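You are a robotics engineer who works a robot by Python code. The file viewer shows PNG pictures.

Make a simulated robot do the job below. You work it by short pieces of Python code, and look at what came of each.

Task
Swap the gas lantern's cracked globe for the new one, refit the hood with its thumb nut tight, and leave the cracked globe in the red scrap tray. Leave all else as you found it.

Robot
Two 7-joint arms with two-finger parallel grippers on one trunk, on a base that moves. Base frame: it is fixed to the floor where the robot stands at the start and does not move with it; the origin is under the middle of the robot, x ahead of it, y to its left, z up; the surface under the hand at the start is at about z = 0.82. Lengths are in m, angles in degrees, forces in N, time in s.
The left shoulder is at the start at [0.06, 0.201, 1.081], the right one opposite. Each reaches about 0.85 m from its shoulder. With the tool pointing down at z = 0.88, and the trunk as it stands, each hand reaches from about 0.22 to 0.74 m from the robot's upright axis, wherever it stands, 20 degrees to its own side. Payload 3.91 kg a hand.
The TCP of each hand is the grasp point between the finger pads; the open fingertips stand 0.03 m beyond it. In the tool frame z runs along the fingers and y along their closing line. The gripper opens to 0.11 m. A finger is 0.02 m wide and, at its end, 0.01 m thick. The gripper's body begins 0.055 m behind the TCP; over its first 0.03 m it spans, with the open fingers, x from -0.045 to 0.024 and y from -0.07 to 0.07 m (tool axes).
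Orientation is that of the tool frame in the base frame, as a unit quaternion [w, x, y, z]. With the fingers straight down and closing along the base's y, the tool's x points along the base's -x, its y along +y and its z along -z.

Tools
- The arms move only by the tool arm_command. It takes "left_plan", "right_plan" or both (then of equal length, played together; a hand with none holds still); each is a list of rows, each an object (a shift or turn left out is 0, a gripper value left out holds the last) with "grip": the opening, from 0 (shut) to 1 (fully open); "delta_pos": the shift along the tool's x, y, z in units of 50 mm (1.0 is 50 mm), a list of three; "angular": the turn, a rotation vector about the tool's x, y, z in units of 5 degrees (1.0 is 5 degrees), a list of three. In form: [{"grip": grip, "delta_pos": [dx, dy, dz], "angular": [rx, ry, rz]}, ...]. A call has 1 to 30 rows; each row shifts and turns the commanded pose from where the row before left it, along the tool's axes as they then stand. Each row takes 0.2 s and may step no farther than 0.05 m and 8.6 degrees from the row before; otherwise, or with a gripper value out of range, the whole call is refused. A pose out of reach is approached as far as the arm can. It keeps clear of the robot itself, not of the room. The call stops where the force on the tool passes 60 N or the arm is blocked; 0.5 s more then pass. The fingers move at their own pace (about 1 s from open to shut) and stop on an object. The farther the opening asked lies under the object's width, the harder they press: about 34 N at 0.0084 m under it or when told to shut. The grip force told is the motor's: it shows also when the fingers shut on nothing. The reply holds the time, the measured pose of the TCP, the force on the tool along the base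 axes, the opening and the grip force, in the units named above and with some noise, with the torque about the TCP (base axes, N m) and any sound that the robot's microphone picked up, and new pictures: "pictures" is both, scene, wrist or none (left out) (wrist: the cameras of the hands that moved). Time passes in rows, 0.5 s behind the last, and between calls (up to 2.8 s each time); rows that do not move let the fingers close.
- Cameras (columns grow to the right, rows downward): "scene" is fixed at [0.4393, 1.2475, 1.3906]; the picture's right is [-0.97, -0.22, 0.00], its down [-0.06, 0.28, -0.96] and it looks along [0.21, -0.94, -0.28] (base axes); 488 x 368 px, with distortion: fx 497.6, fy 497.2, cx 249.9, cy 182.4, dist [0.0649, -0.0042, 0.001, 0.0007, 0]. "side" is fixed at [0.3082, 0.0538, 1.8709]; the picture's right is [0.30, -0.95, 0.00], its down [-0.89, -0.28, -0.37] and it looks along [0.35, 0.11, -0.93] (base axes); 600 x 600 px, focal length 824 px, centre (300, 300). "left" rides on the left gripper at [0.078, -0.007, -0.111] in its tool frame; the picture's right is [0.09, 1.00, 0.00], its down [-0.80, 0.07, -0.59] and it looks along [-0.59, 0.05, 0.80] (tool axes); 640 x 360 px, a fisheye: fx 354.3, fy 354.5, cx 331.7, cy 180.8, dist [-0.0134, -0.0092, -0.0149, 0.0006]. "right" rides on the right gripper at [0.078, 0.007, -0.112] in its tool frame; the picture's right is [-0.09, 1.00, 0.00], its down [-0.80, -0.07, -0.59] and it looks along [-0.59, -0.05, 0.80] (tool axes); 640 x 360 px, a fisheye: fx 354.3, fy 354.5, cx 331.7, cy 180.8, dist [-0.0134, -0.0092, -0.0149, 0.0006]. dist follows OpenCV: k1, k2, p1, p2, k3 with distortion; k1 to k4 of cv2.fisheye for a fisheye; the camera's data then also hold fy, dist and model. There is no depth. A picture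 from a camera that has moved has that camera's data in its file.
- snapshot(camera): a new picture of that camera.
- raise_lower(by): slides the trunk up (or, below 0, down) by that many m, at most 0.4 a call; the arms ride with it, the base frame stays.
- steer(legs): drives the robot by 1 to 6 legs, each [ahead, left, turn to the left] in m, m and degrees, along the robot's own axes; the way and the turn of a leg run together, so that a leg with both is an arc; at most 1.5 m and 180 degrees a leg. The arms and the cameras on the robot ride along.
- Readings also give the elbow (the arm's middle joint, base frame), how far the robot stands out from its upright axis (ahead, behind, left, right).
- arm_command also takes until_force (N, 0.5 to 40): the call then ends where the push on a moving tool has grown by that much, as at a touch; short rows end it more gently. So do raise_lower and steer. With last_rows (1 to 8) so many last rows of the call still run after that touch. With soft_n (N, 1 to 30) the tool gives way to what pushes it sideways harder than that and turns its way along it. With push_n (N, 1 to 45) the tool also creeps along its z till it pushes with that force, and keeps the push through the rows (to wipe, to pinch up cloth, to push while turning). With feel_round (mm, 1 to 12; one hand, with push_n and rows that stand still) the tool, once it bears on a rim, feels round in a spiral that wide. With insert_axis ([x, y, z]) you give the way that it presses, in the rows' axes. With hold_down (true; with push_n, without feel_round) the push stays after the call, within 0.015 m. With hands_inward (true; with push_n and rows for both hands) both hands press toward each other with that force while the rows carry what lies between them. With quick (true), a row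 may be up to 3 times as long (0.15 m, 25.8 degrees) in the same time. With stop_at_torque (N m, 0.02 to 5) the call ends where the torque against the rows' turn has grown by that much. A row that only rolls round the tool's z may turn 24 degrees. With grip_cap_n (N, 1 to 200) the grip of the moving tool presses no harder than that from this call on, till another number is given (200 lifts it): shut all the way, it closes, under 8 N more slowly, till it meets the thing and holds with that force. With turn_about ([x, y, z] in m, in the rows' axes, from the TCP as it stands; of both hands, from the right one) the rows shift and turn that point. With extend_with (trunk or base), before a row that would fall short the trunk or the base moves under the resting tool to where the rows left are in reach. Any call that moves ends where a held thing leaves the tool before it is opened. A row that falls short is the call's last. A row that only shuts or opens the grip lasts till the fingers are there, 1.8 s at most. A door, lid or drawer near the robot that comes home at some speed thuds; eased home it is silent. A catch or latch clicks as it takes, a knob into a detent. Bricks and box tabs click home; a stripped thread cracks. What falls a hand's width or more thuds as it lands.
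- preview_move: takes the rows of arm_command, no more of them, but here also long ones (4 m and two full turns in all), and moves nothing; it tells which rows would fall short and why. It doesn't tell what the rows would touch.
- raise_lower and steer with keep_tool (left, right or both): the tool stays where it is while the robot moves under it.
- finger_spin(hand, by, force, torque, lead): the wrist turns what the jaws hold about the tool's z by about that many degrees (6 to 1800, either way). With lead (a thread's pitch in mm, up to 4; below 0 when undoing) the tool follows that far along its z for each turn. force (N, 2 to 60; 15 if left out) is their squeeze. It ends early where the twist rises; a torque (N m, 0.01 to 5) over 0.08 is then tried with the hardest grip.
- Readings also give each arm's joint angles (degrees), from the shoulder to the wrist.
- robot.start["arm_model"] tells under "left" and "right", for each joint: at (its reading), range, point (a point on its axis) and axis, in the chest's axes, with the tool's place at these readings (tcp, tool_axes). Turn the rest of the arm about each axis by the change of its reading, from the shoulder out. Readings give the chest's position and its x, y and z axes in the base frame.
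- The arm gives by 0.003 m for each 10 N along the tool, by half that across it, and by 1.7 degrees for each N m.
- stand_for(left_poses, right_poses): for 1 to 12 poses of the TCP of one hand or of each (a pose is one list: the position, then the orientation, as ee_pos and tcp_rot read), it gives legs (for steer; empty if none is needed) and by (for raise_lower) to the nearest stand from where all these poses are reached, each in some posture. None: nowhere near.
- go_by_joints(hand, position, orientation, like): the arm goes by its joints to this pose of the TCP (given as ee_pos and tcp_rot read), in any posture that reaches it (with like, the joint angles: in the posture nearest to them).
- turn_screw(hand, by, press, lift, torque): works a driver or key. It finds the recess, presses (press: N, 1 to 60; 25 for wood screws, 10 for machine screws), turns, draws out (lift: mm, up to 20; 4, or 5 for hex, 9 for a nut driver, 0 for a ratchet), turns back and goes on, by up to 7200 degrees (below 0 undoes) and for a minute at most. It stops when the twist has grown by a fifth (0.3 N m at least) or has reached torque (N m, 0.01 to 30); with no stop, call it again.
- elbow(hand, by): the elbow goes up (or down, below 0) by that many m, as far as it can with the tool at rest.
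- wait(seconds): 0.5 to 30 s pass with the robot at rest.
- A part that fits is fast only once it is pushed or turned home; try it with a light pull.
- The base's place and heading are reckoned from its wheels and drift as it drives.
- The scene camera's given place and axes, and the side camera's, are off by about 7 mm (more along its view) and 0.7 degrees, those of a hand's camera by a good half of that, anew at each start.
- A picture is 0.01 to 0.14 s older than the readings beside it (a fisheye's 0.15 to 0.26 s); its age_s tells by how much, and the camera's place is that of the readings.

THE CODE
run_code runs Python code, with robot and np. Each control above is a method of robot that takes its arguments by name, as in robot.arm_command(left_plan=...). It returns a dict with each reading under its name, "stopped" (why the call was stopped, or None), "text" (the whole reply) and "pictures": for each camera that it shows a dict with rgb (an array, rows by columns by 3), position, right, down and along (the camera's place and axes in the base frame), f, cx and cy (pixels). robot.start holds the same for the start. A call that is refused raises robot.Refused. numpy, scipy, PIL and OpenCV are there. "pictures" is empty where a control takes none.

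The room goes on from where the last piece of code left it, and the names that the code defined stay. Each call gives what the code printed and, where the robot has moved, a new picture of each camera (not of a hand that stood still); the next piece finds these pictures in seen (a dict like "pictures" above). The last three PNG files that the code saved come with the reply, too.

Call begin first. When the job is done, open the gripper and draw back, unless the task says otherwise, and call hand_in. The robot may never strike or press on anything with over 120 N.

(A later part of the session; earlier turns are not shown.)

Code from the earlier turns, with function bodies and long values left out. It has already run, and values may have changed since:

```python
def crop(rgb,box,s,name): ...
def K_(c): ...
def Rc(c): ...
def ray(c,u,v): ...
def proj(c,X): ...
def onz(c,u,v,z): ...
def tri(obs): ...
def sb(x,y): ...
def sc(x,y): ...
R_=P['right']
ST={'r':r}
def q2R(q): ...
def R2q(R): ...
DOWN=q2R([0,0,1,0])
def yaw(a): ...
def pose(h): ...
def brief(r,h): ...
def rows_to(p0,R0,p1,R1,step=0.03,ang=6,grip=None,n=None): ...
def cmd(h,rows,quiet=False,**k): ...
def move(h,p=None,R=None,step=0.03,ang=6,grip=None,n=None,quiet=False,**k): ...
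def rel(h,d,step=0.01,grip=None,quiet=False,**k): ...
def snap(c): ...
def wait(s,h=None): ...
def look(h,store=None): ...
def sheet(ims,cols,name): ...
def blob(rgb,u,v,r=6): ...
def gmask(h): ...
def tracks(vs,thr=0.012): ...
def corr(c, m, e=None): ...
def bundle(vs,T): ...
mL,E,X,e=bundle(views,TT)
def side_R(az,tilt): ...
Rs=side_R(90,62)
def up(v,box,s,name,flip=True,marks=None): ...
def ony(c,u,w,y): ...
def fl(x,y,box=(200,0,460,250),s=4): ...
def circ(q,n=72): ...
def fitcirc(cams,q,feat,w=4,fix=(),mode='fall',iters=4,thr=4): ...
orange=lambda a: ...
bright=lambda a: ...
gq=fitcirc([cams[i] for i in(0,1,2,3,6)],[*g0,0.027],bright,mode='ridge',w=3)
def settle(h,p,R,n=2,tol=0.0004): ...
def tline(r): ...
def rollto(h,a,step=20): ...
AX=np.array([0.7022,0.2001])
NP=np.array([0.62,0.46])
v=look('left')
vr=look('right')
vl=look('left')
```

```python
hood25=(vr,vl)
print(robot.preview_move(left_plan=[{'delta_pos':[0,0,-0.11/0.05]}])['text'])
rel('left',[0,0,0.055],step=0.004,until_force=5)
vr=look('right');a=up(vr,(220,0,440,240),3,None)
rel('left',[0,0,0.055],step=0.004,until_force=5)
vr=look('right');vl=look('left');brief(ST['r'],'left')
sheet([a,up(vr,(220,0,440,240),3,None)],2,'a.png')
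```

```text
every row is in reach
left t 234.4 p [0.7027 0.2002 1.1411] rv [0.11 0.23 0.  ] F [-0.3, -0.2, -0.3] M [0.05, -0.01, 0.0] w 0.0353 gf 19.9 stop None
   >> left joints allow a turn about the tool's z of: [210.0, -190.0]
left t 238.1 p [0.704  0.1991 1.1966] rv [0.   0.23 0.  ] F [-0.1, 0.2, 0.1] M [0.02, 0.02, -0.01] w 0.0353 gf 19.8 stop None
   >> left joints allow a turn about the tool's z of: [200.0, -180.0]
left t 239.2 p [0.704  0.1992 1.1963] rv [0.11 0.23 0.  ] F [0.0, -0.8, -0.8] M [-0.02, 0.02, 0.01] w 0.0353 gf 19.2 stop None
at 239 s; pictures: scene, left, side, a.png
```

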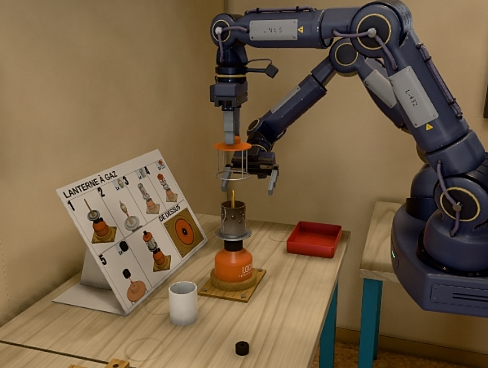

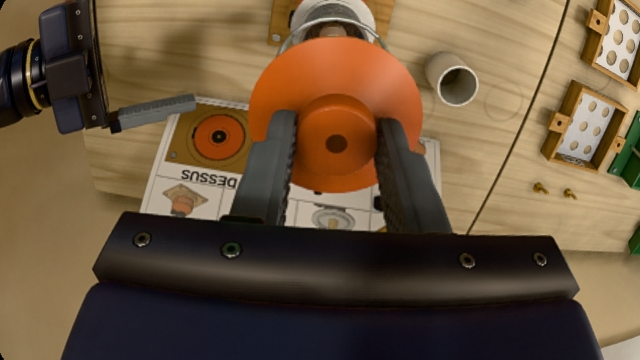

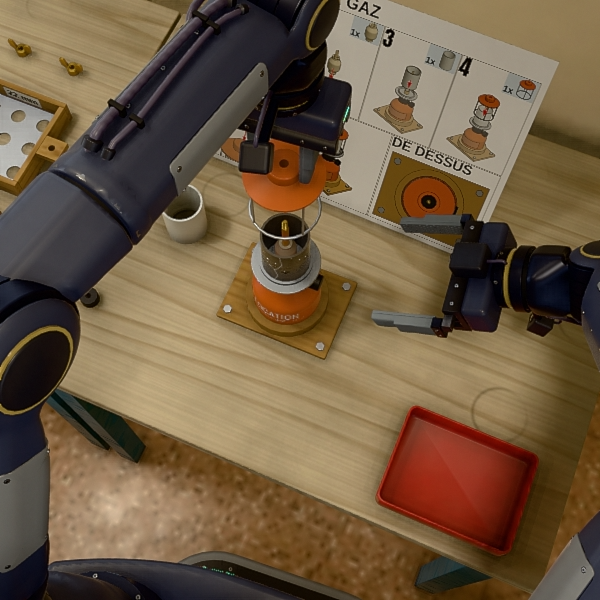

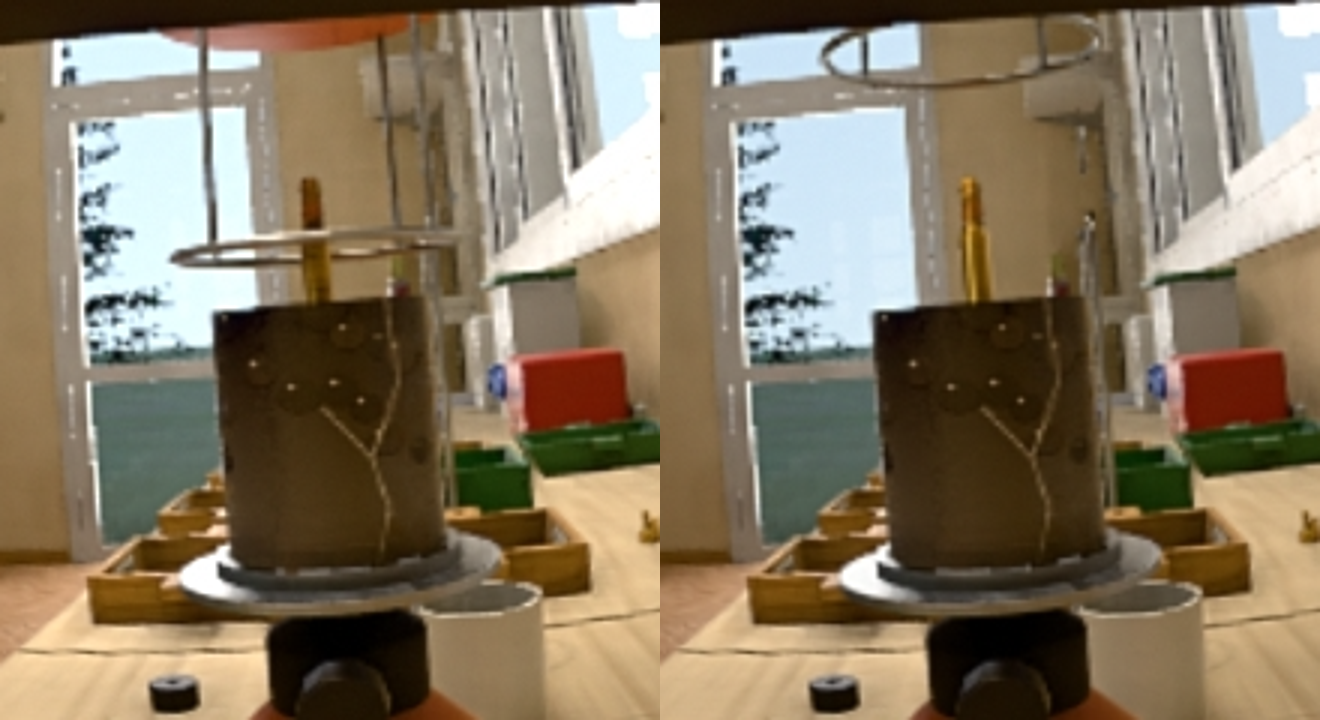

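```python
HP=np.array([0.585,0.355])
move('left',[*HP,1.196],DOWN,step=0.015)
move('left',[*HP,0.96],DOWN,step=0.015)
move('left',[*HP,0.925],DOWN,step=0.002,until_force=3)
wait(0.5,'left')
```

```text
left t 242.4 p [0.586  0.3551 1.1941] rv [-0.34 -0.23 -0.11] F [0.1, -0.8, -0.1] M [0.03, -0.02, -0.02] w 0.0353 gf 19.1 stop None
   >> left joints allow a turn about the tool's z of: [180.0, -170.0]
left t 246.6 p [0.5829 0.3555 0.9609] rv [-0.34 -0.23 -0.11] F [0.0, -0.2, -0.6] M [-0.03, 0.02, 0.02] w 0.0353 gf 19.3 stop None
   >> left joints allow a turn about the tool's z of: [200.0, -230.0]
left t 250.8 p [0.586  0.3551 0.928 ] rv [0.23 0.23 0.46] F [1.1, 0.7, -0.8] M [0.01, 0.0, 0.03] w 0.0353 gf 19.1 stop stopped in row 18 (left hand): the force on the tool changed by as much as was asked; the commanded pose now lies on the row's line, as far along as the tool got
   >> left joints allow a turn about the tool's z of: [210.0, -230.0]
   >> stopped in row 18 (left hand): the force on the tool changed by as much as was asked; the commanded pose now lies on the row's line, as far along as the tool got
left t 251.3 p [0.5859 0.3551 0.928 ] rv [0.23 0.23 0.46] F [0.0, -0.3, -0.6] M [0.01, -0.01, -0.03] w 0.0353 gf 19.2 stop None
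at 251 s; pictures: scene, left, side
```

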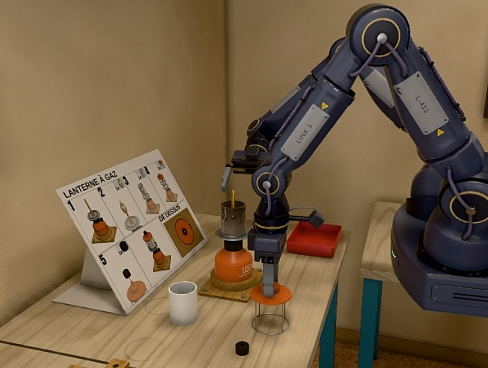

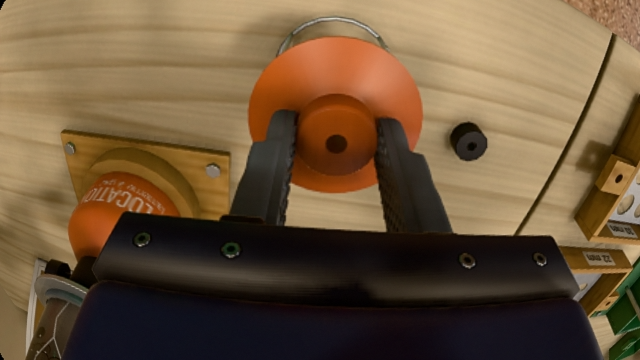

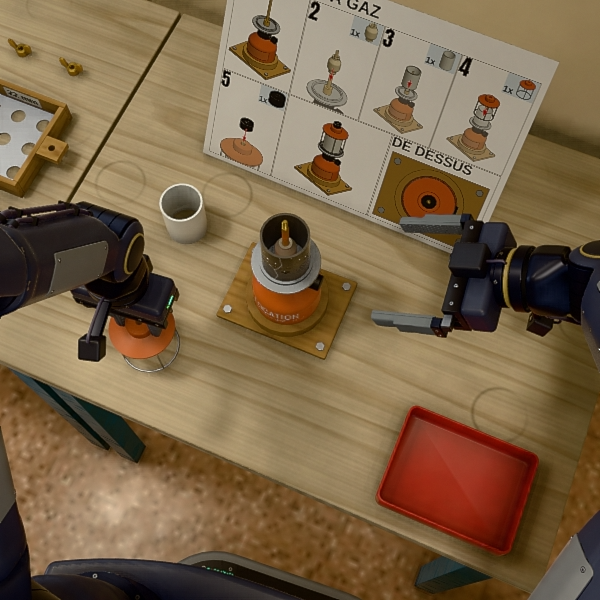

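```python
rel('left',[0,0,-0.002],step=0.0005,until_force=2.5)
HOODP=pose('left')[0].copy()
cmd('left',[{'grip':0.55}])
rel('left',[0,0,0.04],step=0.008)
v=look('left'); up(v,(200,0,460,220),3,'c.png',False)
move('left',[*HP,1.14],DOWN,step=0.03,grip=0.8)
move('left',[0.735,0.2,1.14],DOWN,step=0.03)
gv=[];v=look('left',gv)
a=up(v,(250,0,420,150),4,None,False)
move('left',[*AX,1.11],DOWN,step=0.015)
v=look('left',gv)
sheet([a,up(v,(250,0,420,150),4,None,False)],2,'a.png')
```

```text
left t 252.5 p [0.5845 0.3554 0.9283] rv [0.23 0.23 0.46] F [0.7, 0.2, -0.9] M [0.02, 0.02, -0.03] w 0.0353 gf 19.2 stop stopped in row 3 (left hand): the force on the tool changed by as much as was asked; the commanded pose now lies on the row's line, as far along as the tool got
   >> left joints allow a turn about the tool's z of: [210.0, -230.0]
   >> stopped in row 3 (left hand): the force on the tool changed by as much as was asked; the commanded pose now lies on the row's line, as far along as the tool got
left t 253.2 p [0.5846 0.3553 0.9287] rv [0.23 0.23 0.46] F [-0.2, 0.8, 1.0] M [0.04, 0.03, 0.01] w 0.0602 gf 0.1 stop None
   >> left joints allow a turn about the tool's z of: [210.0, -230.0]
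left t 254.8 p [0.5848 0.3546 0.9682] rv [0.23 0.23 0.46] F [0.4, 0.0, 0.8] M [0.03, 0.0, -0.02] w 0.0602 gf 0.0 stop None
   >> left joints allow a turn about the tool's z of: [200.0, -230.0]
left t 257.0 p [0.5849 0.355  1.1401] rv [ 0.11  0.11 -0.11] F [-0.3, 0.5, 1.0] M [0.02, 0.03, 0.02] w 0.0881 gf 0.1 stop None
   >> left joints allow a turn about the tool's z of: [180.0, -230.0]
left t 259.1 p [0.7345 0.1971 1.1392] rv [ 0.34 -0.11 -0.11] F [-0.7, 0.0, 0.2] M [-0.02, 0.01, -0.02] w 0.0881 gf 0.0 stop None
   >> left joints allow a turn about the tool's z of: [200.0, -180.0]
left t 260.5 p [0.7016 0.2009 1.1106] rv [-0.23 -0.34 -0.11] F [-0.1, -0.5, -0.2] M [0.01, -0.01, -0.02] w 0.0881 gf 0.2 stop None
   >> left joints allow a turn about the tool's z of: [210.0, -190.0]
at 261 s; pictures: scene, left, side, c.png, a.png
```

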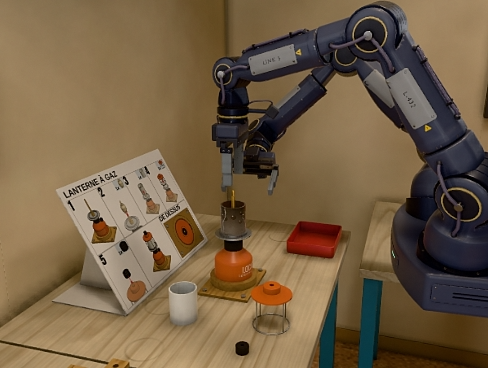

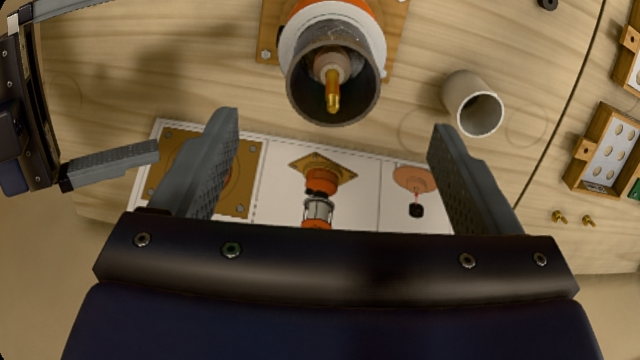

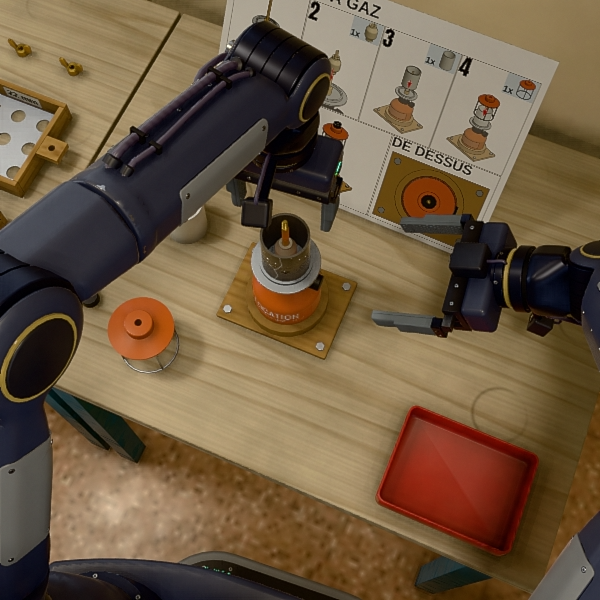

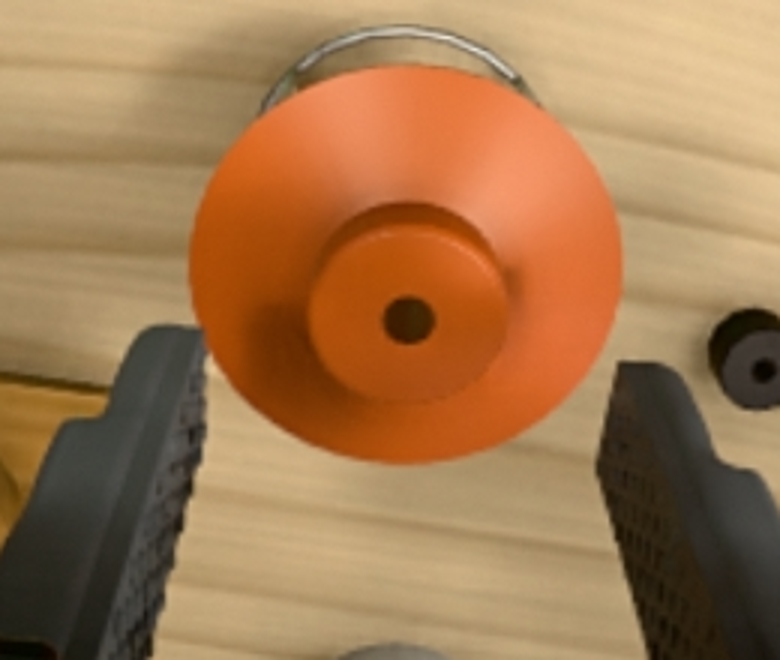

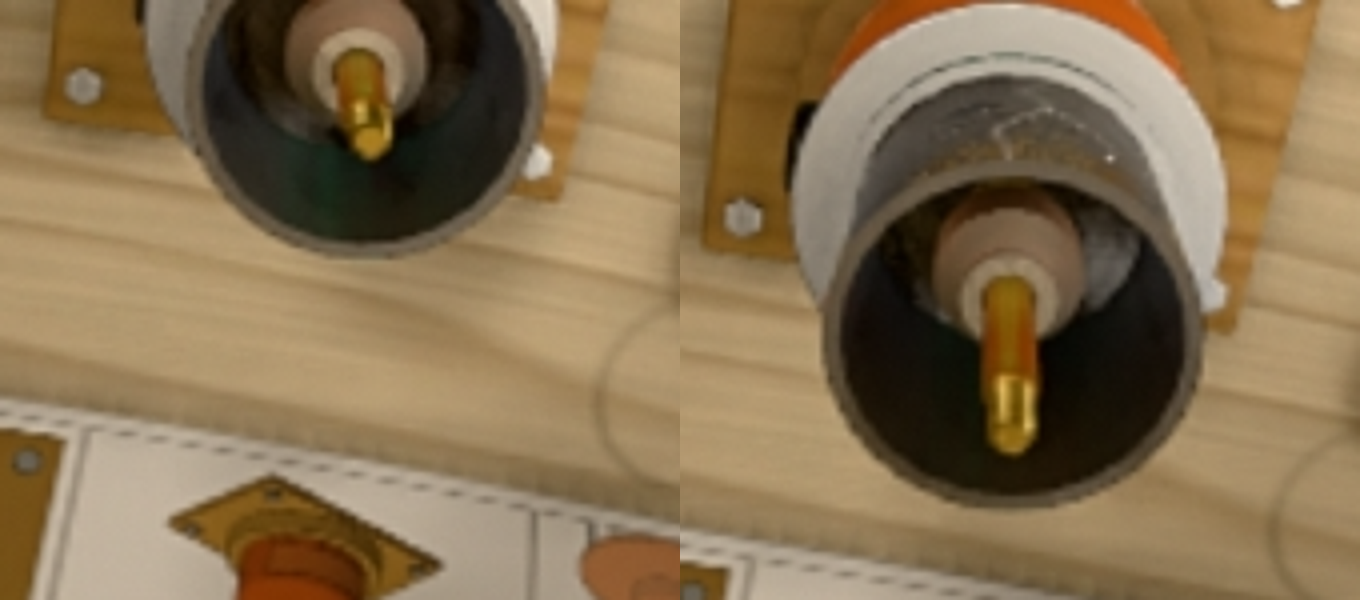

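```python
cc=corr(gv[1]['c'],mL)
gray=lambda a:a.mean(2)
q=fitcirc([cc],[*AX,1.018,0.0265],lambda a:-gray(a),w=3,fix=(2,),mode='abs',thr=3);print(q)
up(gv[1],(250,0,420,150),5,'b.png',False,proj(cc,circ(q[0],36)))
move('left',[*AX,1.06],DOWN,step=0.01,grip=0.75)
move('left',[*AX,1.022],DOWN,step=0.004,until_force=3)
vr=look('right');vl=look('left');brief(ST['r'],'left')
up(vr,(220,0,440,240),4,'a.png');
```

```text
(array([0.7033, 0.2005, 1.018 , 0.0269]), np.float64(0.10518410624712937), 65)
left t 262.6 p [0.7023 0.2011 1.0593] rv [-0.34  0.46 -0.11] F [0.5, -0.9, -0.2] M [0.06, -0.01, -0.04] w 0.0823 gf 0.1 stop None
   >> left joints allow a turn about the tool's z of: [210.0, -190.0]
left t 265.1 p [0.7025 0.2007 1.024 ] rv [0.46 0.11 0.57] F [-0.1, 0.2, 1.0] M [0.01, -0.01, 0.02] w 0.0823 gf 0.2 stop None
   >> left joints allow a turn about the tool's z of: [210.0, -190.0]
left t 266.1 p [0.7026 0.2006 1.0243] rv [0.23 0.11 0.57] F [-0.2, 0.1, 0.6] M [0.0, 0.02, -0.03] w 0.0823 gf 0.0 stop None
at 266 s; pictures: scene, left, side, b.png, a.png
```

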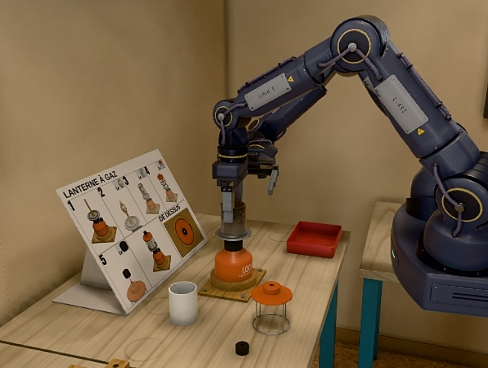

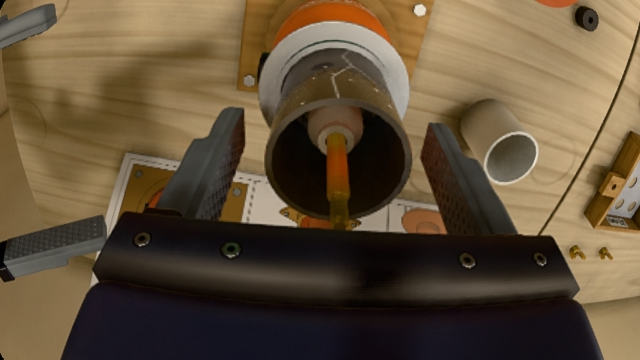

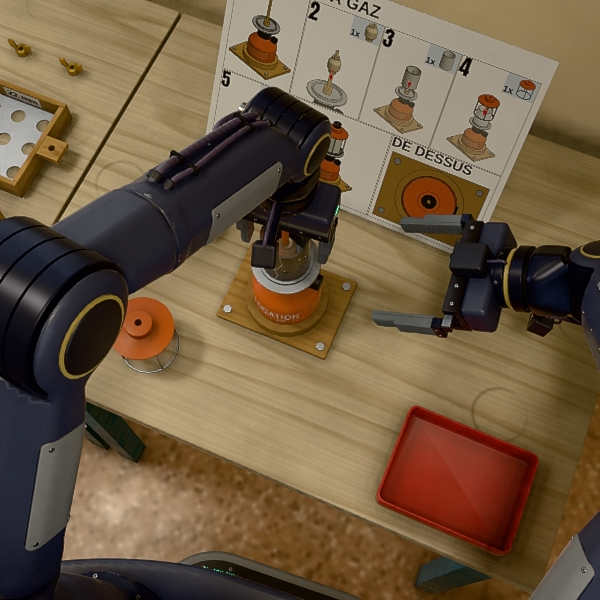

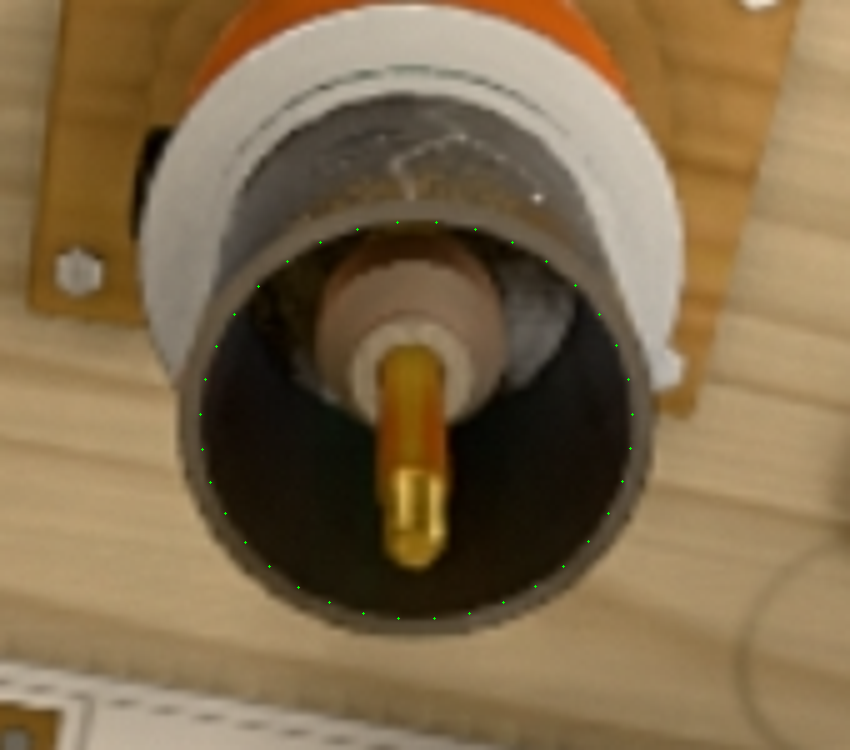

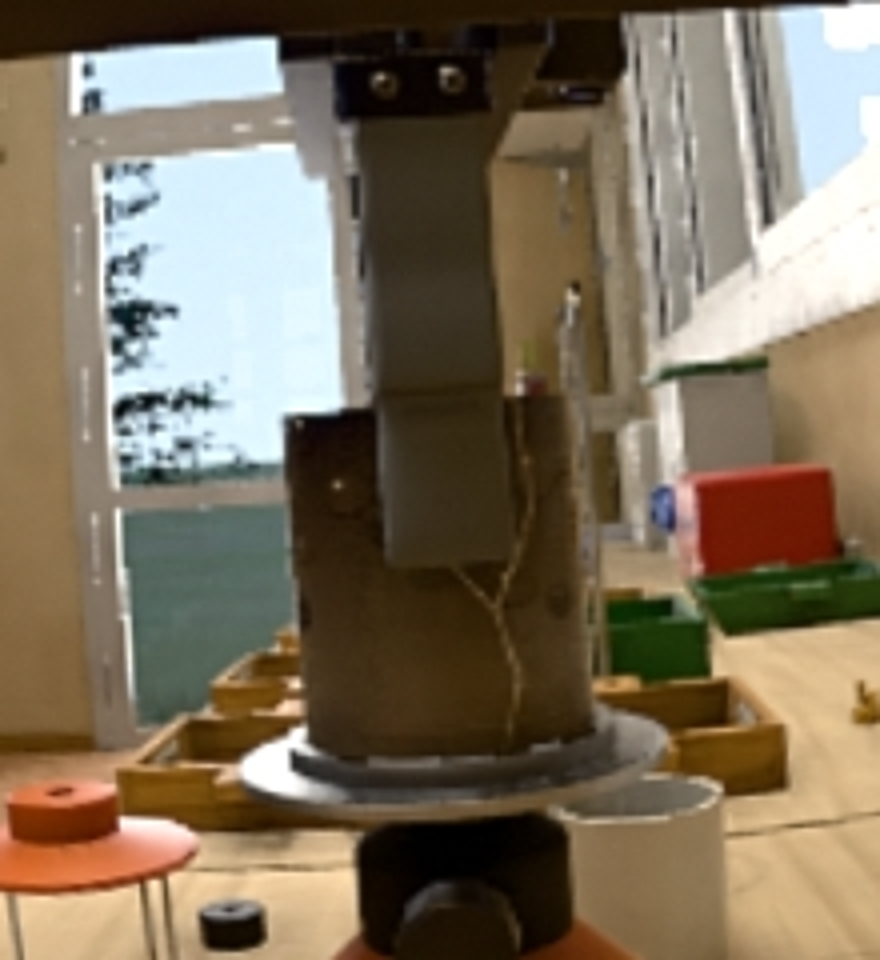

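```python
cmd('left',[{'grip':0.0}],grip_cap_n=7)
for i in range(3):
    r=wait(1,'left')
    if r['left_gripper_force']>4: break
OLDP,OLDR=pose('left'); oldref=look('left'); oldside=look('right')
```

```text
left t 269.4 p [0.702  0.2012 1.0247] rv [ 0.   -0.11  0.46] F [-0.3, 0.1, 1.7] M [-0.04, -0.06, -0.02] w 0.058 gf 6.5 stop None
   >> left joints allow a turn about the tool's z of: [210.0, -190.0]
left t 270.4 p [0.702  0.2013 1.0247] rv [ 0.   -0.11  0.46] F [-0.7, 0.1, 1.3] M [-0.04, -0.04, -0.01] w 0.058 gf 6.9 stop None
at 271 s; pictures: scene, left, side
```

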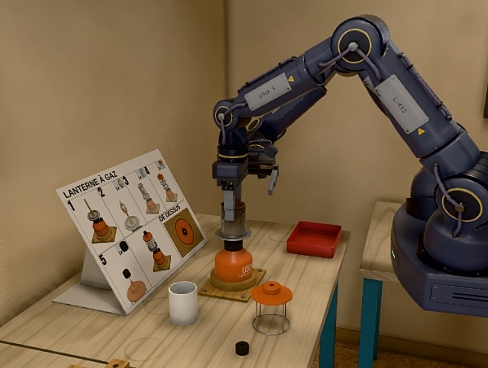

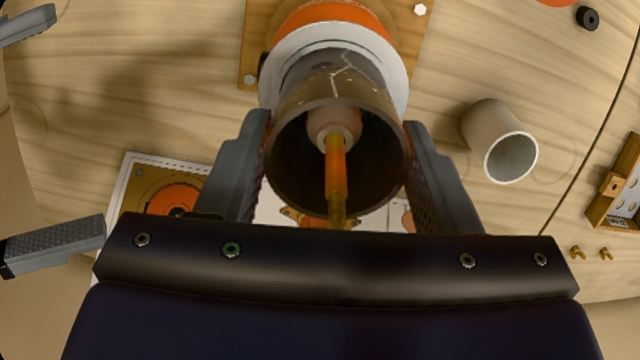

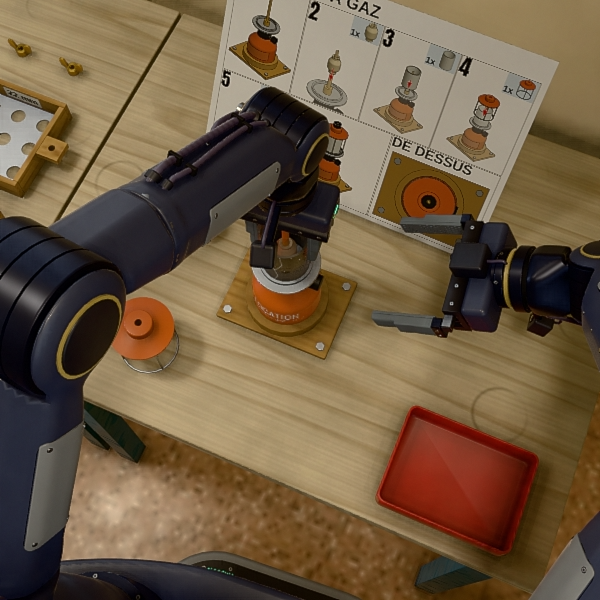

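```python
rel('left',[0,0,0.015],step=0.0015,until_force=5)
vr=look('right');vl=look('left');brief(ST['r'],'left'); old15=(vr,vl)
up(vr,(220,0,440,240),4,'a.png');
```

```text
left t 273.7 p [0.7002 0.201  1.0378] rv [0.11 0.   0.46] F [-0.3, 0.7, -0.9] M [0.0, -0.01, -0.02] w 0.058 gf 6.7 stop None
   >> left joints allow a turn about the tool's z of: [210.0, -190.0]
left t 274.7 p [0.7002 0.2008 1.0377] rv [0.11 0.   0.46] F [0.0, 0.7, -0.8] M [0.04, -0.01, 0.0] w 0.058 gf 7.4 stop None
at 275 s; pictures: scene, left, side, a.png
```

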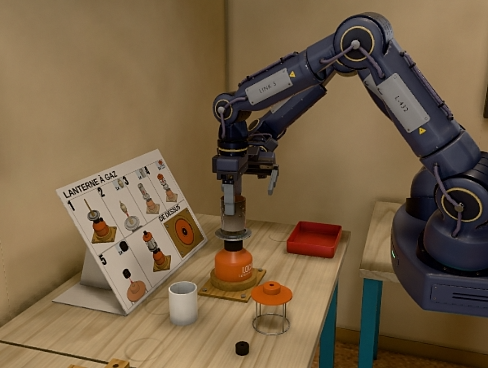

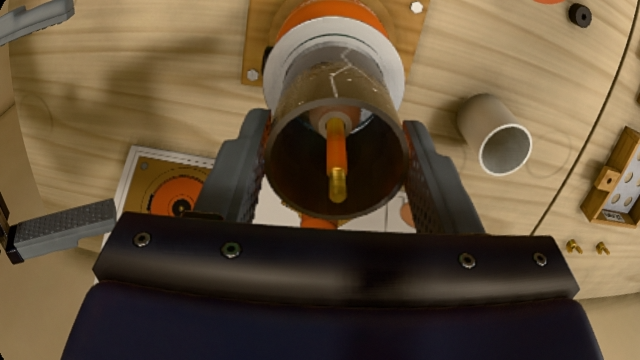

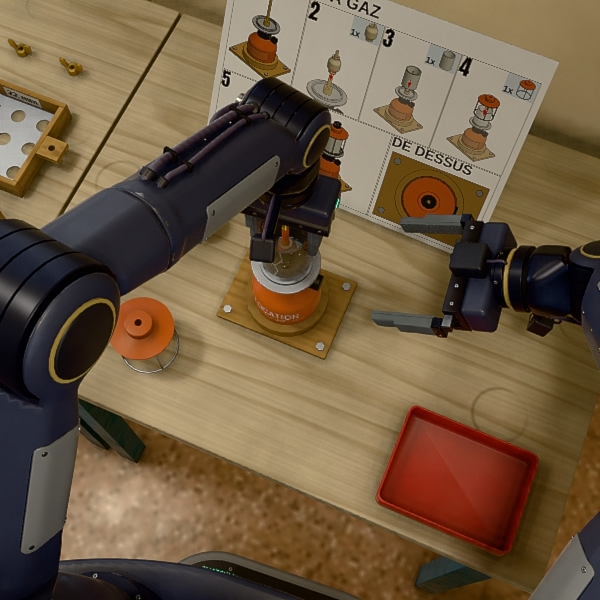

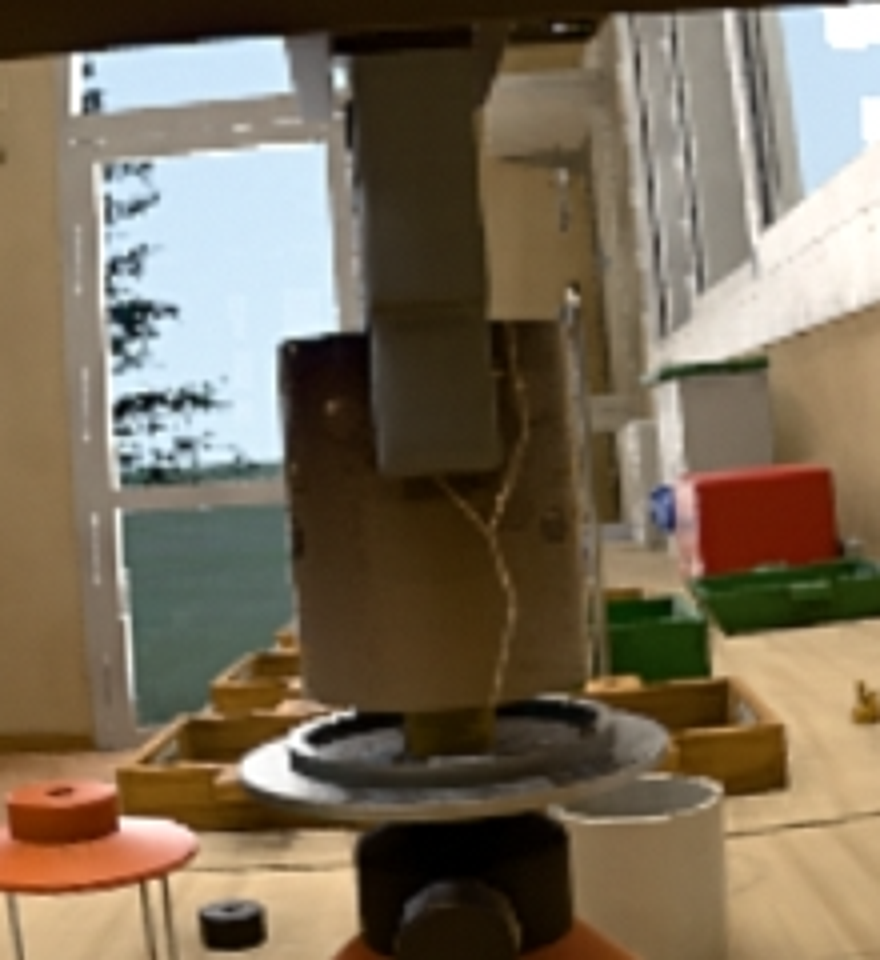

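```python
rel('left',[0.001,0,0.05],step=0.004,until_force=4)
vr=look('right');a=up(vr,(220,0,440,240),3,None)
rel('left',[0,0,0.075],step=0.004,until_force=4)
vr=look('right');vl=look('left');brief(ST['r'],'left'); mantle0=vr
sheet([a,up(vr,(220,0,440,240),3,None)],2,'a.png')
```

```text
left t 277.7 p [0.7032 0.2001 1.0869] rv [0.11 0.   0.46] F [-0.5, -0.8, -0.9] M [-0.02, 0.0, 0.02] w 0.058 gf 6.9 stop None
   >> left joints allow a turn about the tool's z of: [210.0, -190.0]
left t 282.8 p [0.7038 0.1986 1.1617] rv [0.11 0.   0.46] F [0.7, -0.2, -1.2] M [0.04, 0.04, -0.01] w 0.058 gf 7.3 stop None
   >> left joints allow a turn about the tool's z of: [210.0, -190.0]
left t 283.9 p [0.7012 0.1995 1.1623] rv [ 0.11 -0.11  0.46] F [0.4, 0.3, 0.2] M [0.05, 0.02, 0.01] w 0.058 gf 6.8 stop None
at 284 s; pictures: scene, left, side, a.png
```

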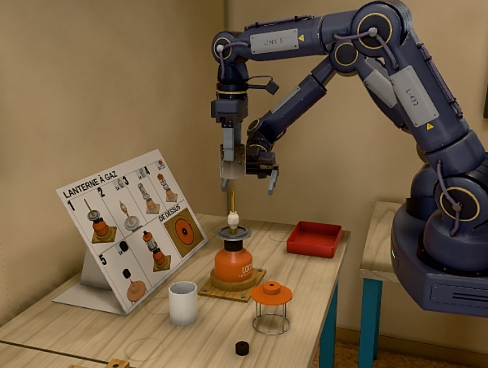

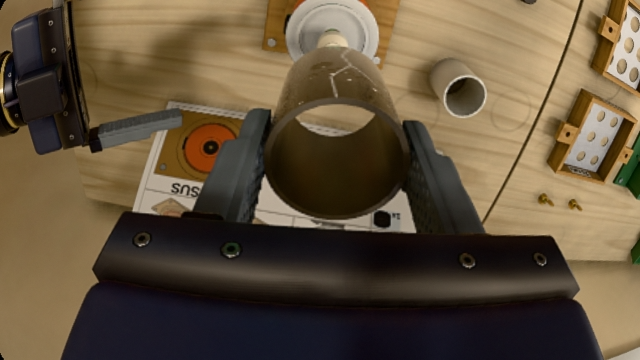

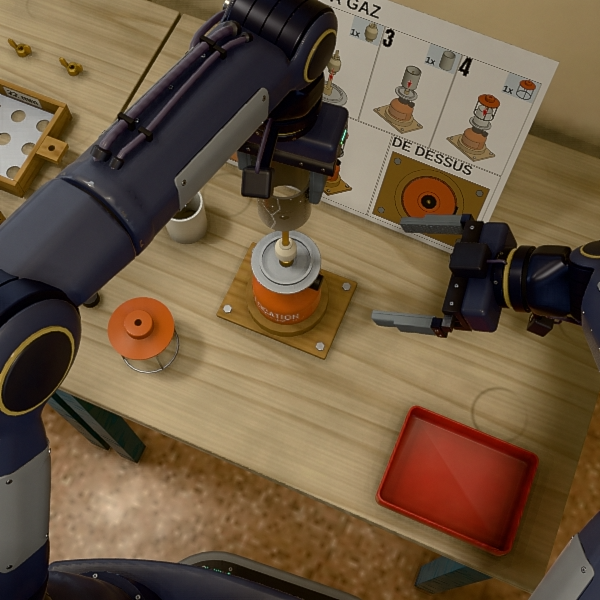

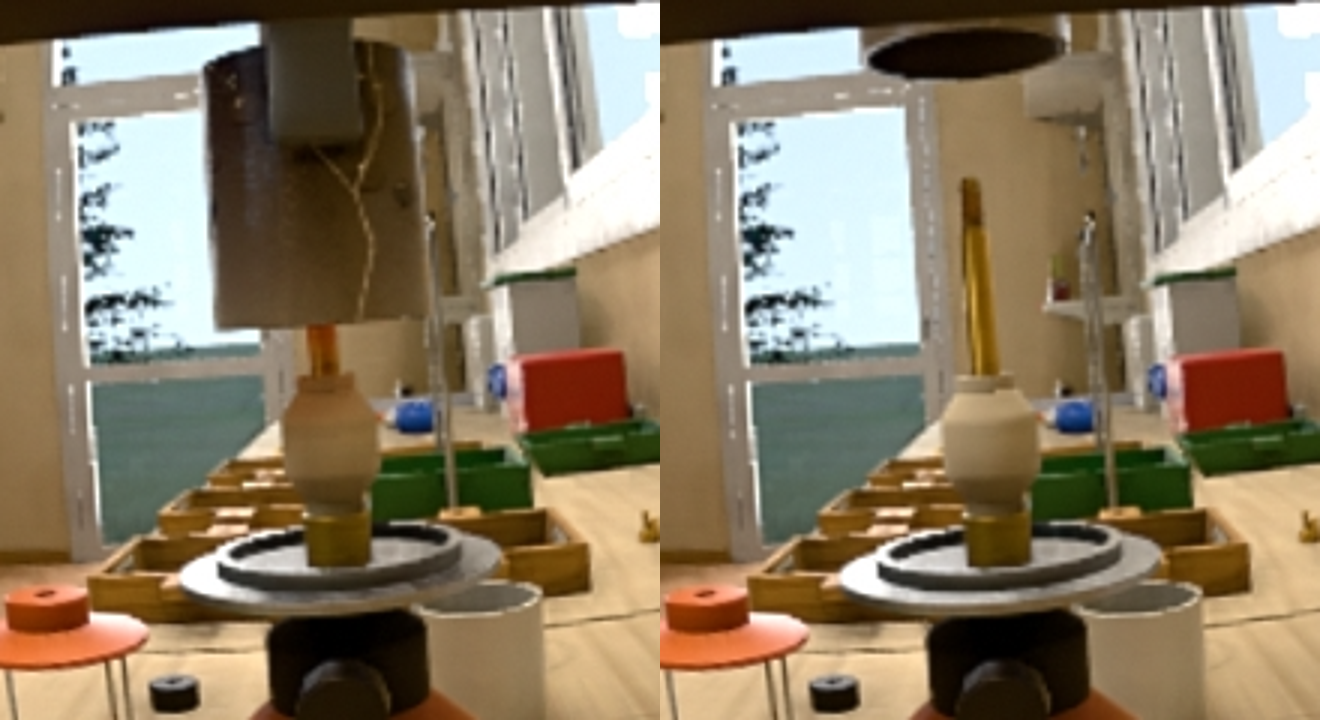

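```python
for p in [(122,20),(145,140)]: print('wall',onz(R_,*p,0.0))
S2=seen['side']
for p in [(412,405),(540,455),(509,553),(376,499)]: print('tray',onz(S2,*p,0.85))
print('rod tip in side',onz(S2,285,222,1.054))
TP=np.array([0.535,-0.075])
p0,R0=pose('left')
rows=rows_to(p0,R0,np.array([0.58,0.15,1.16]),yaw(-10),0.03)+rows_to(np.array([0.58,0.15,1.16]),yaw(-10),np.array([*TP,1.05]),yaw(-30),0.03)+rows_to(np.array([*TP,1.05]),yaw(-30),np.array([*TP,0.9]),yaw(-30),0.03)
print(robot.preview_move(left_plan=rows)['text'])
print(ST['r']['right_joint angles'],ST['r']['right_elbow'],ST['r']['right_ee_pos'],ST['r']['right_tcp_rot'])
RSIDE=(pose('right'),ST['r']['right_joint angles'])
```

```text
wall [ 0.4436 -0.8876  0.    ]
wall [ 1.0157 -0.9571  0.    ]
tray [ 0.5994 -0.0021  0.85  ]
tray [ 0.5863 -0.1696  0.85  ]
tray [ 0.4604 -0.1581  0.85  ]
tray [0.4729 0.0095 0.85  ]
rod tip in side [0.6991 0.1963 1.054 ]
every row is in reach
[-3.5, 48.5, -10.2, 84.6, 56.5, 65.9, -127.4] [0.4681, -0.1649, 1.3376] [0.7004, 0.0492, 1.0282] [-0.365, 0.607, -0.605, -0.364]
at 284 s; pictures: scene, side
```

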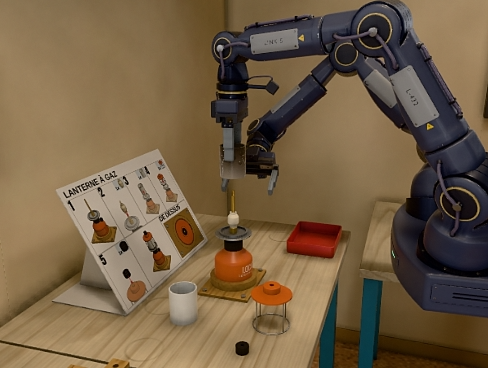

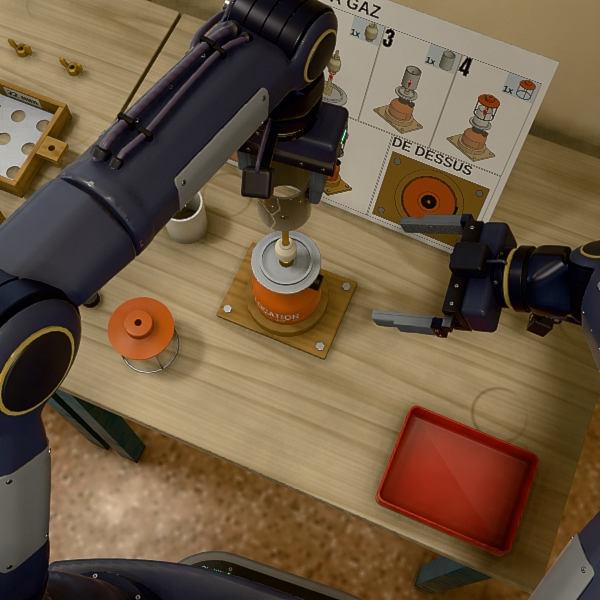

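```python
rr=rows_to(*pose('right'),np.array([0.60,-0.29,1.05]),Rs,0.03)
print(robot.preview_move(right_plan=rr)['text'])
cmd('right',rr)
print(ST['r']['right_joint angles'],ST['r']['right_elbow'])
TP=np.array([0.533,-0.077])
move('left',[0.59,0.13,1.16],yaw(-10),step=0.015)
move('left',[*TP,1.05],yaw(-25),step=0.015)
move('left',[*TP,0.96],yaw(-25),step=0.012)
print(ST['r']['left_elbow'],ST['r']['left_joint angles'])
```

```text
every row is in reach
right t 287.4 p [ 0.5987 -0.2903  1.0507] rv [ 48.29 -48.42  80.52] F [0.1, -0.5, 0.0] M [-0.01, 0.01, -0.02] w 0.1098 gf 0.0 stop None
   >> right joints allow a turn about the tool's z of: [320.0, -40.0]
[29.3, 41.2, -21.2, 70.8, 40.5, 104.0, -142.3] [0.4127, -0.2918, 1.3234]
left t 290.3 p [0.5917 0.1306 1.1581] rv [  0.46  -0.23 -10.1 ] F [-0.7, 0.9, -0.6] M [0.01, 0.01, -0.02] w 0.058 gf 6.7 stop None
   >> left joints allow a turn about the tool's z of: [210.0, -210.0]
left t 294.1 p [ 0.531  -0.0778  1.0509] rv [ -0.46   0.12 -24.96] F [0.4, -0.4, -1.0] M [-0.01, 0.01, -0.01] w 0.058 gf 7.0 stop None
   >> left joints allow a turn about the tool's z of: [230.0, -180.0]
left t 296.2 p [ 0.5343 -0.0735  0.9604] rv [ -0.12  -0.12 -24.96] F [0.2, -0.8, -0.4] M [0.0, -0.03, 0.02] w 0.058 gf 7.0 stop None
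   >> left joints allow a turn about the tool's z of: [230.0, -180.0]
[0.397, 0.1335, 1.36] [-53.2, 61.0, -6.2, 82.6, -9.4, 52.1, 31.4]
at 296 s; pictures: scene, right, left, side
```

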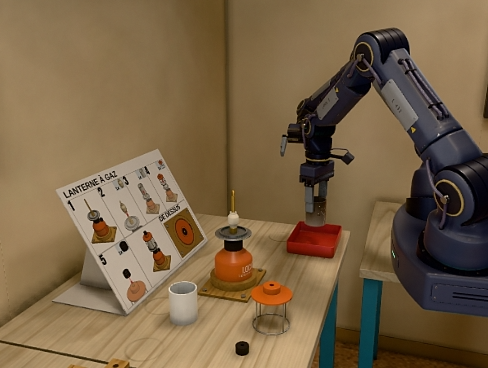

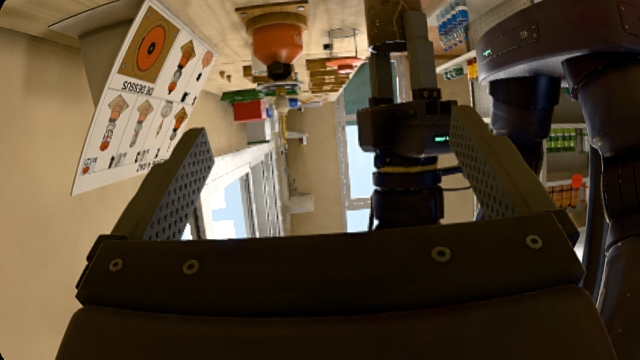

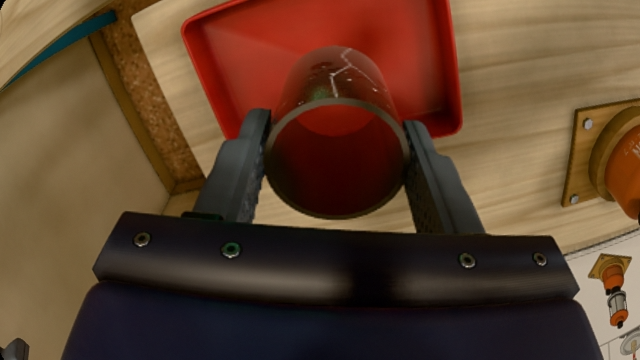

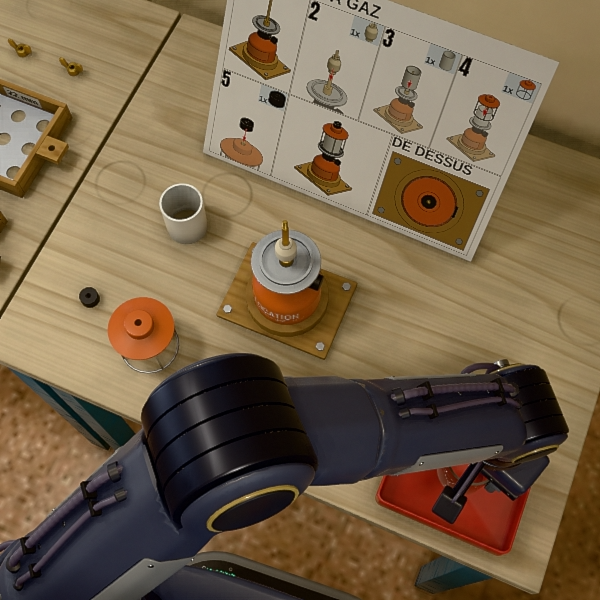

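```python
rel('left',[0,-0.002,-0.042],step=0.006)
rel('left',[0,0,-0.028],step=0.001,until_force=2.5)
wait(0.5,'left')
```

```text
left t 298.4 p [ 0.5341 -0.0773  0.9183] rv [ -0.12   0.   -24.96] F [0.0, -0.4, -0.9] M [0.0, -0.02, -0.01] w 0.058 gf 7.7 stop None
   >> left joints allow a turn about the tool's z of: [230.0, -180.0]
left t 303.7 p [ 0.5354 -0.0775  0.8967] rv [  0.12  -0.12 -24.96] F [0.5, -0.4, 0.4] M [0.03, -0.01, 0.01] w 0.058 gf 7.0 stop stopped in row 24 (left hand): the force on the tool changed by as much as was asked; the commanded pose now lies on the row's line, as far along as the tool got
   >> left joints allow a turn about the tool's z of: [230.0, -180.0]
   >> stopped in row 24 (left hand): the force on the tool changed by as much as was asked; the commanded pose now lies on the row's line, as far along as the tool got
left t 304.2 p [ 0.5354 -0.0775  0.8967] rv [  0.12  -0.12 -24.96] F [-0.5, -0.2, -0.5] M [0.01, 0.0, -0.02] w 0.058 gf 6.8 stop None
at 304 s; pictures: scene, left, side
```

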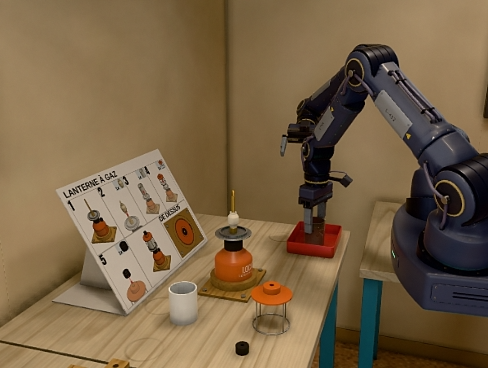

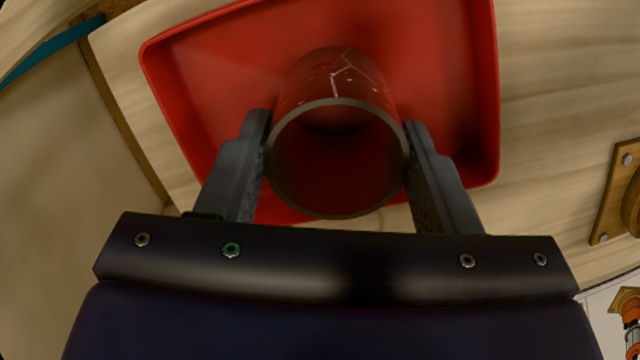

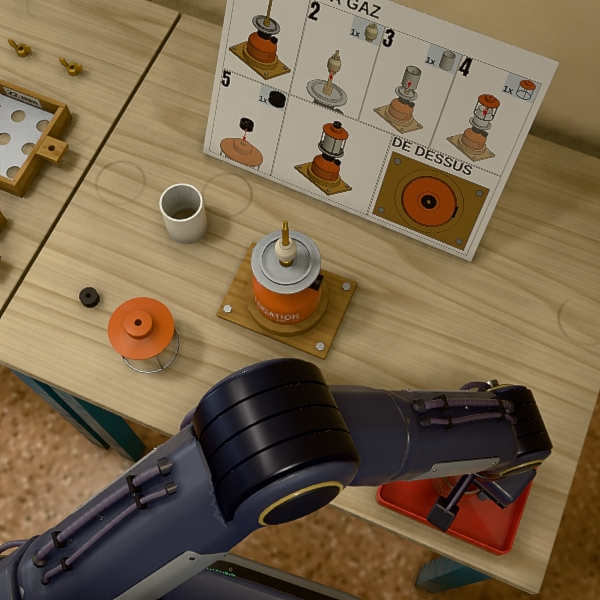

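```python
cmd('left',[{'grip':0.75}])
rel('left',[0,0,0.06],step=0.01)
v=look('left'); up(v,(120,0,520,240),2,'c.png',False)
move('left',[*TP,1.12],yaw(-25),step=0.03)
move('left',[0.58,0.15,1.15],yaw(-10),step=0.03)
move('left',[0.68,0.37,1.13],DOWN,step=0.03)
print(ST['r']['left_elbow'],ST['r']['left_joint angles'])
G=gq[0][:2].copy()
print(robot.preview_move(left_plan=rows_to(*pose('left'),np.array([*G,1.0]),DOWN)+[{'delta_pos':[0,0,2.2]}])['text'])
```

```text
left t 304.9 p [ 0.5351 -0.0777  0.8969] rv [  0.12   0.   -24.96] F [-0.5, -0.6, -0.1] M [0.0, 0.01, -0.02] w 0.083 gf 0.0 stop None
   >> left joints allow a turn about the tool's z of: [230.0, -180.0]
left t 306.7 p [ 0.5347 -0.0786  0.9574] rv [  0.12   0.   -24.96] F [0.4, 0.4, 0.0] M [0.05, 0.02, -0.03] w 0.083 gf 0.1 stop None
   >> left joints allow a turn about the tool's z of: [230.0, -180.0]
left t 308.8 p [ 0.5331 -0.0743  1.1186] rv [  0.     0.   -24.96] F [-0.8, -0.5, -0.3] M [-0.01, -0.01, -0.01] w 0.083 gf 0.1 stop None
   >> left joints allow a turn about the tool's z of: [230.0, -180.0]
left t 310.9 p [0.5812 0.1496 1.151 ] rv [ -0.23   0.11 -10.44] F [0.3, 0.3, -0.1] M [-0.03, 0.03, 0.01] w 0.083 gf 0.1 stop None
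   >> left joints allow a turn about the tool's z of: [210.0, -210.0]
left t 313.3 p [0.6801 0.3693 1.1329] rv [ 0.34 -0.11  0.23] F [-0.9, 0.9, 0.5] M [0.02, 0.02, 0.05] w 0.083 gf 0.0 stop None
   >> left joints allow a turn about the tool's z of: [180.0, -220.0]
[0.3757, 0.3619, 1.4144] [-15.0, 28.5, -21.2, 76.1, -10.7, 75.8, -0.7]
every row is in reach
at 313 s; pictures: scene, left, side, c.png
```

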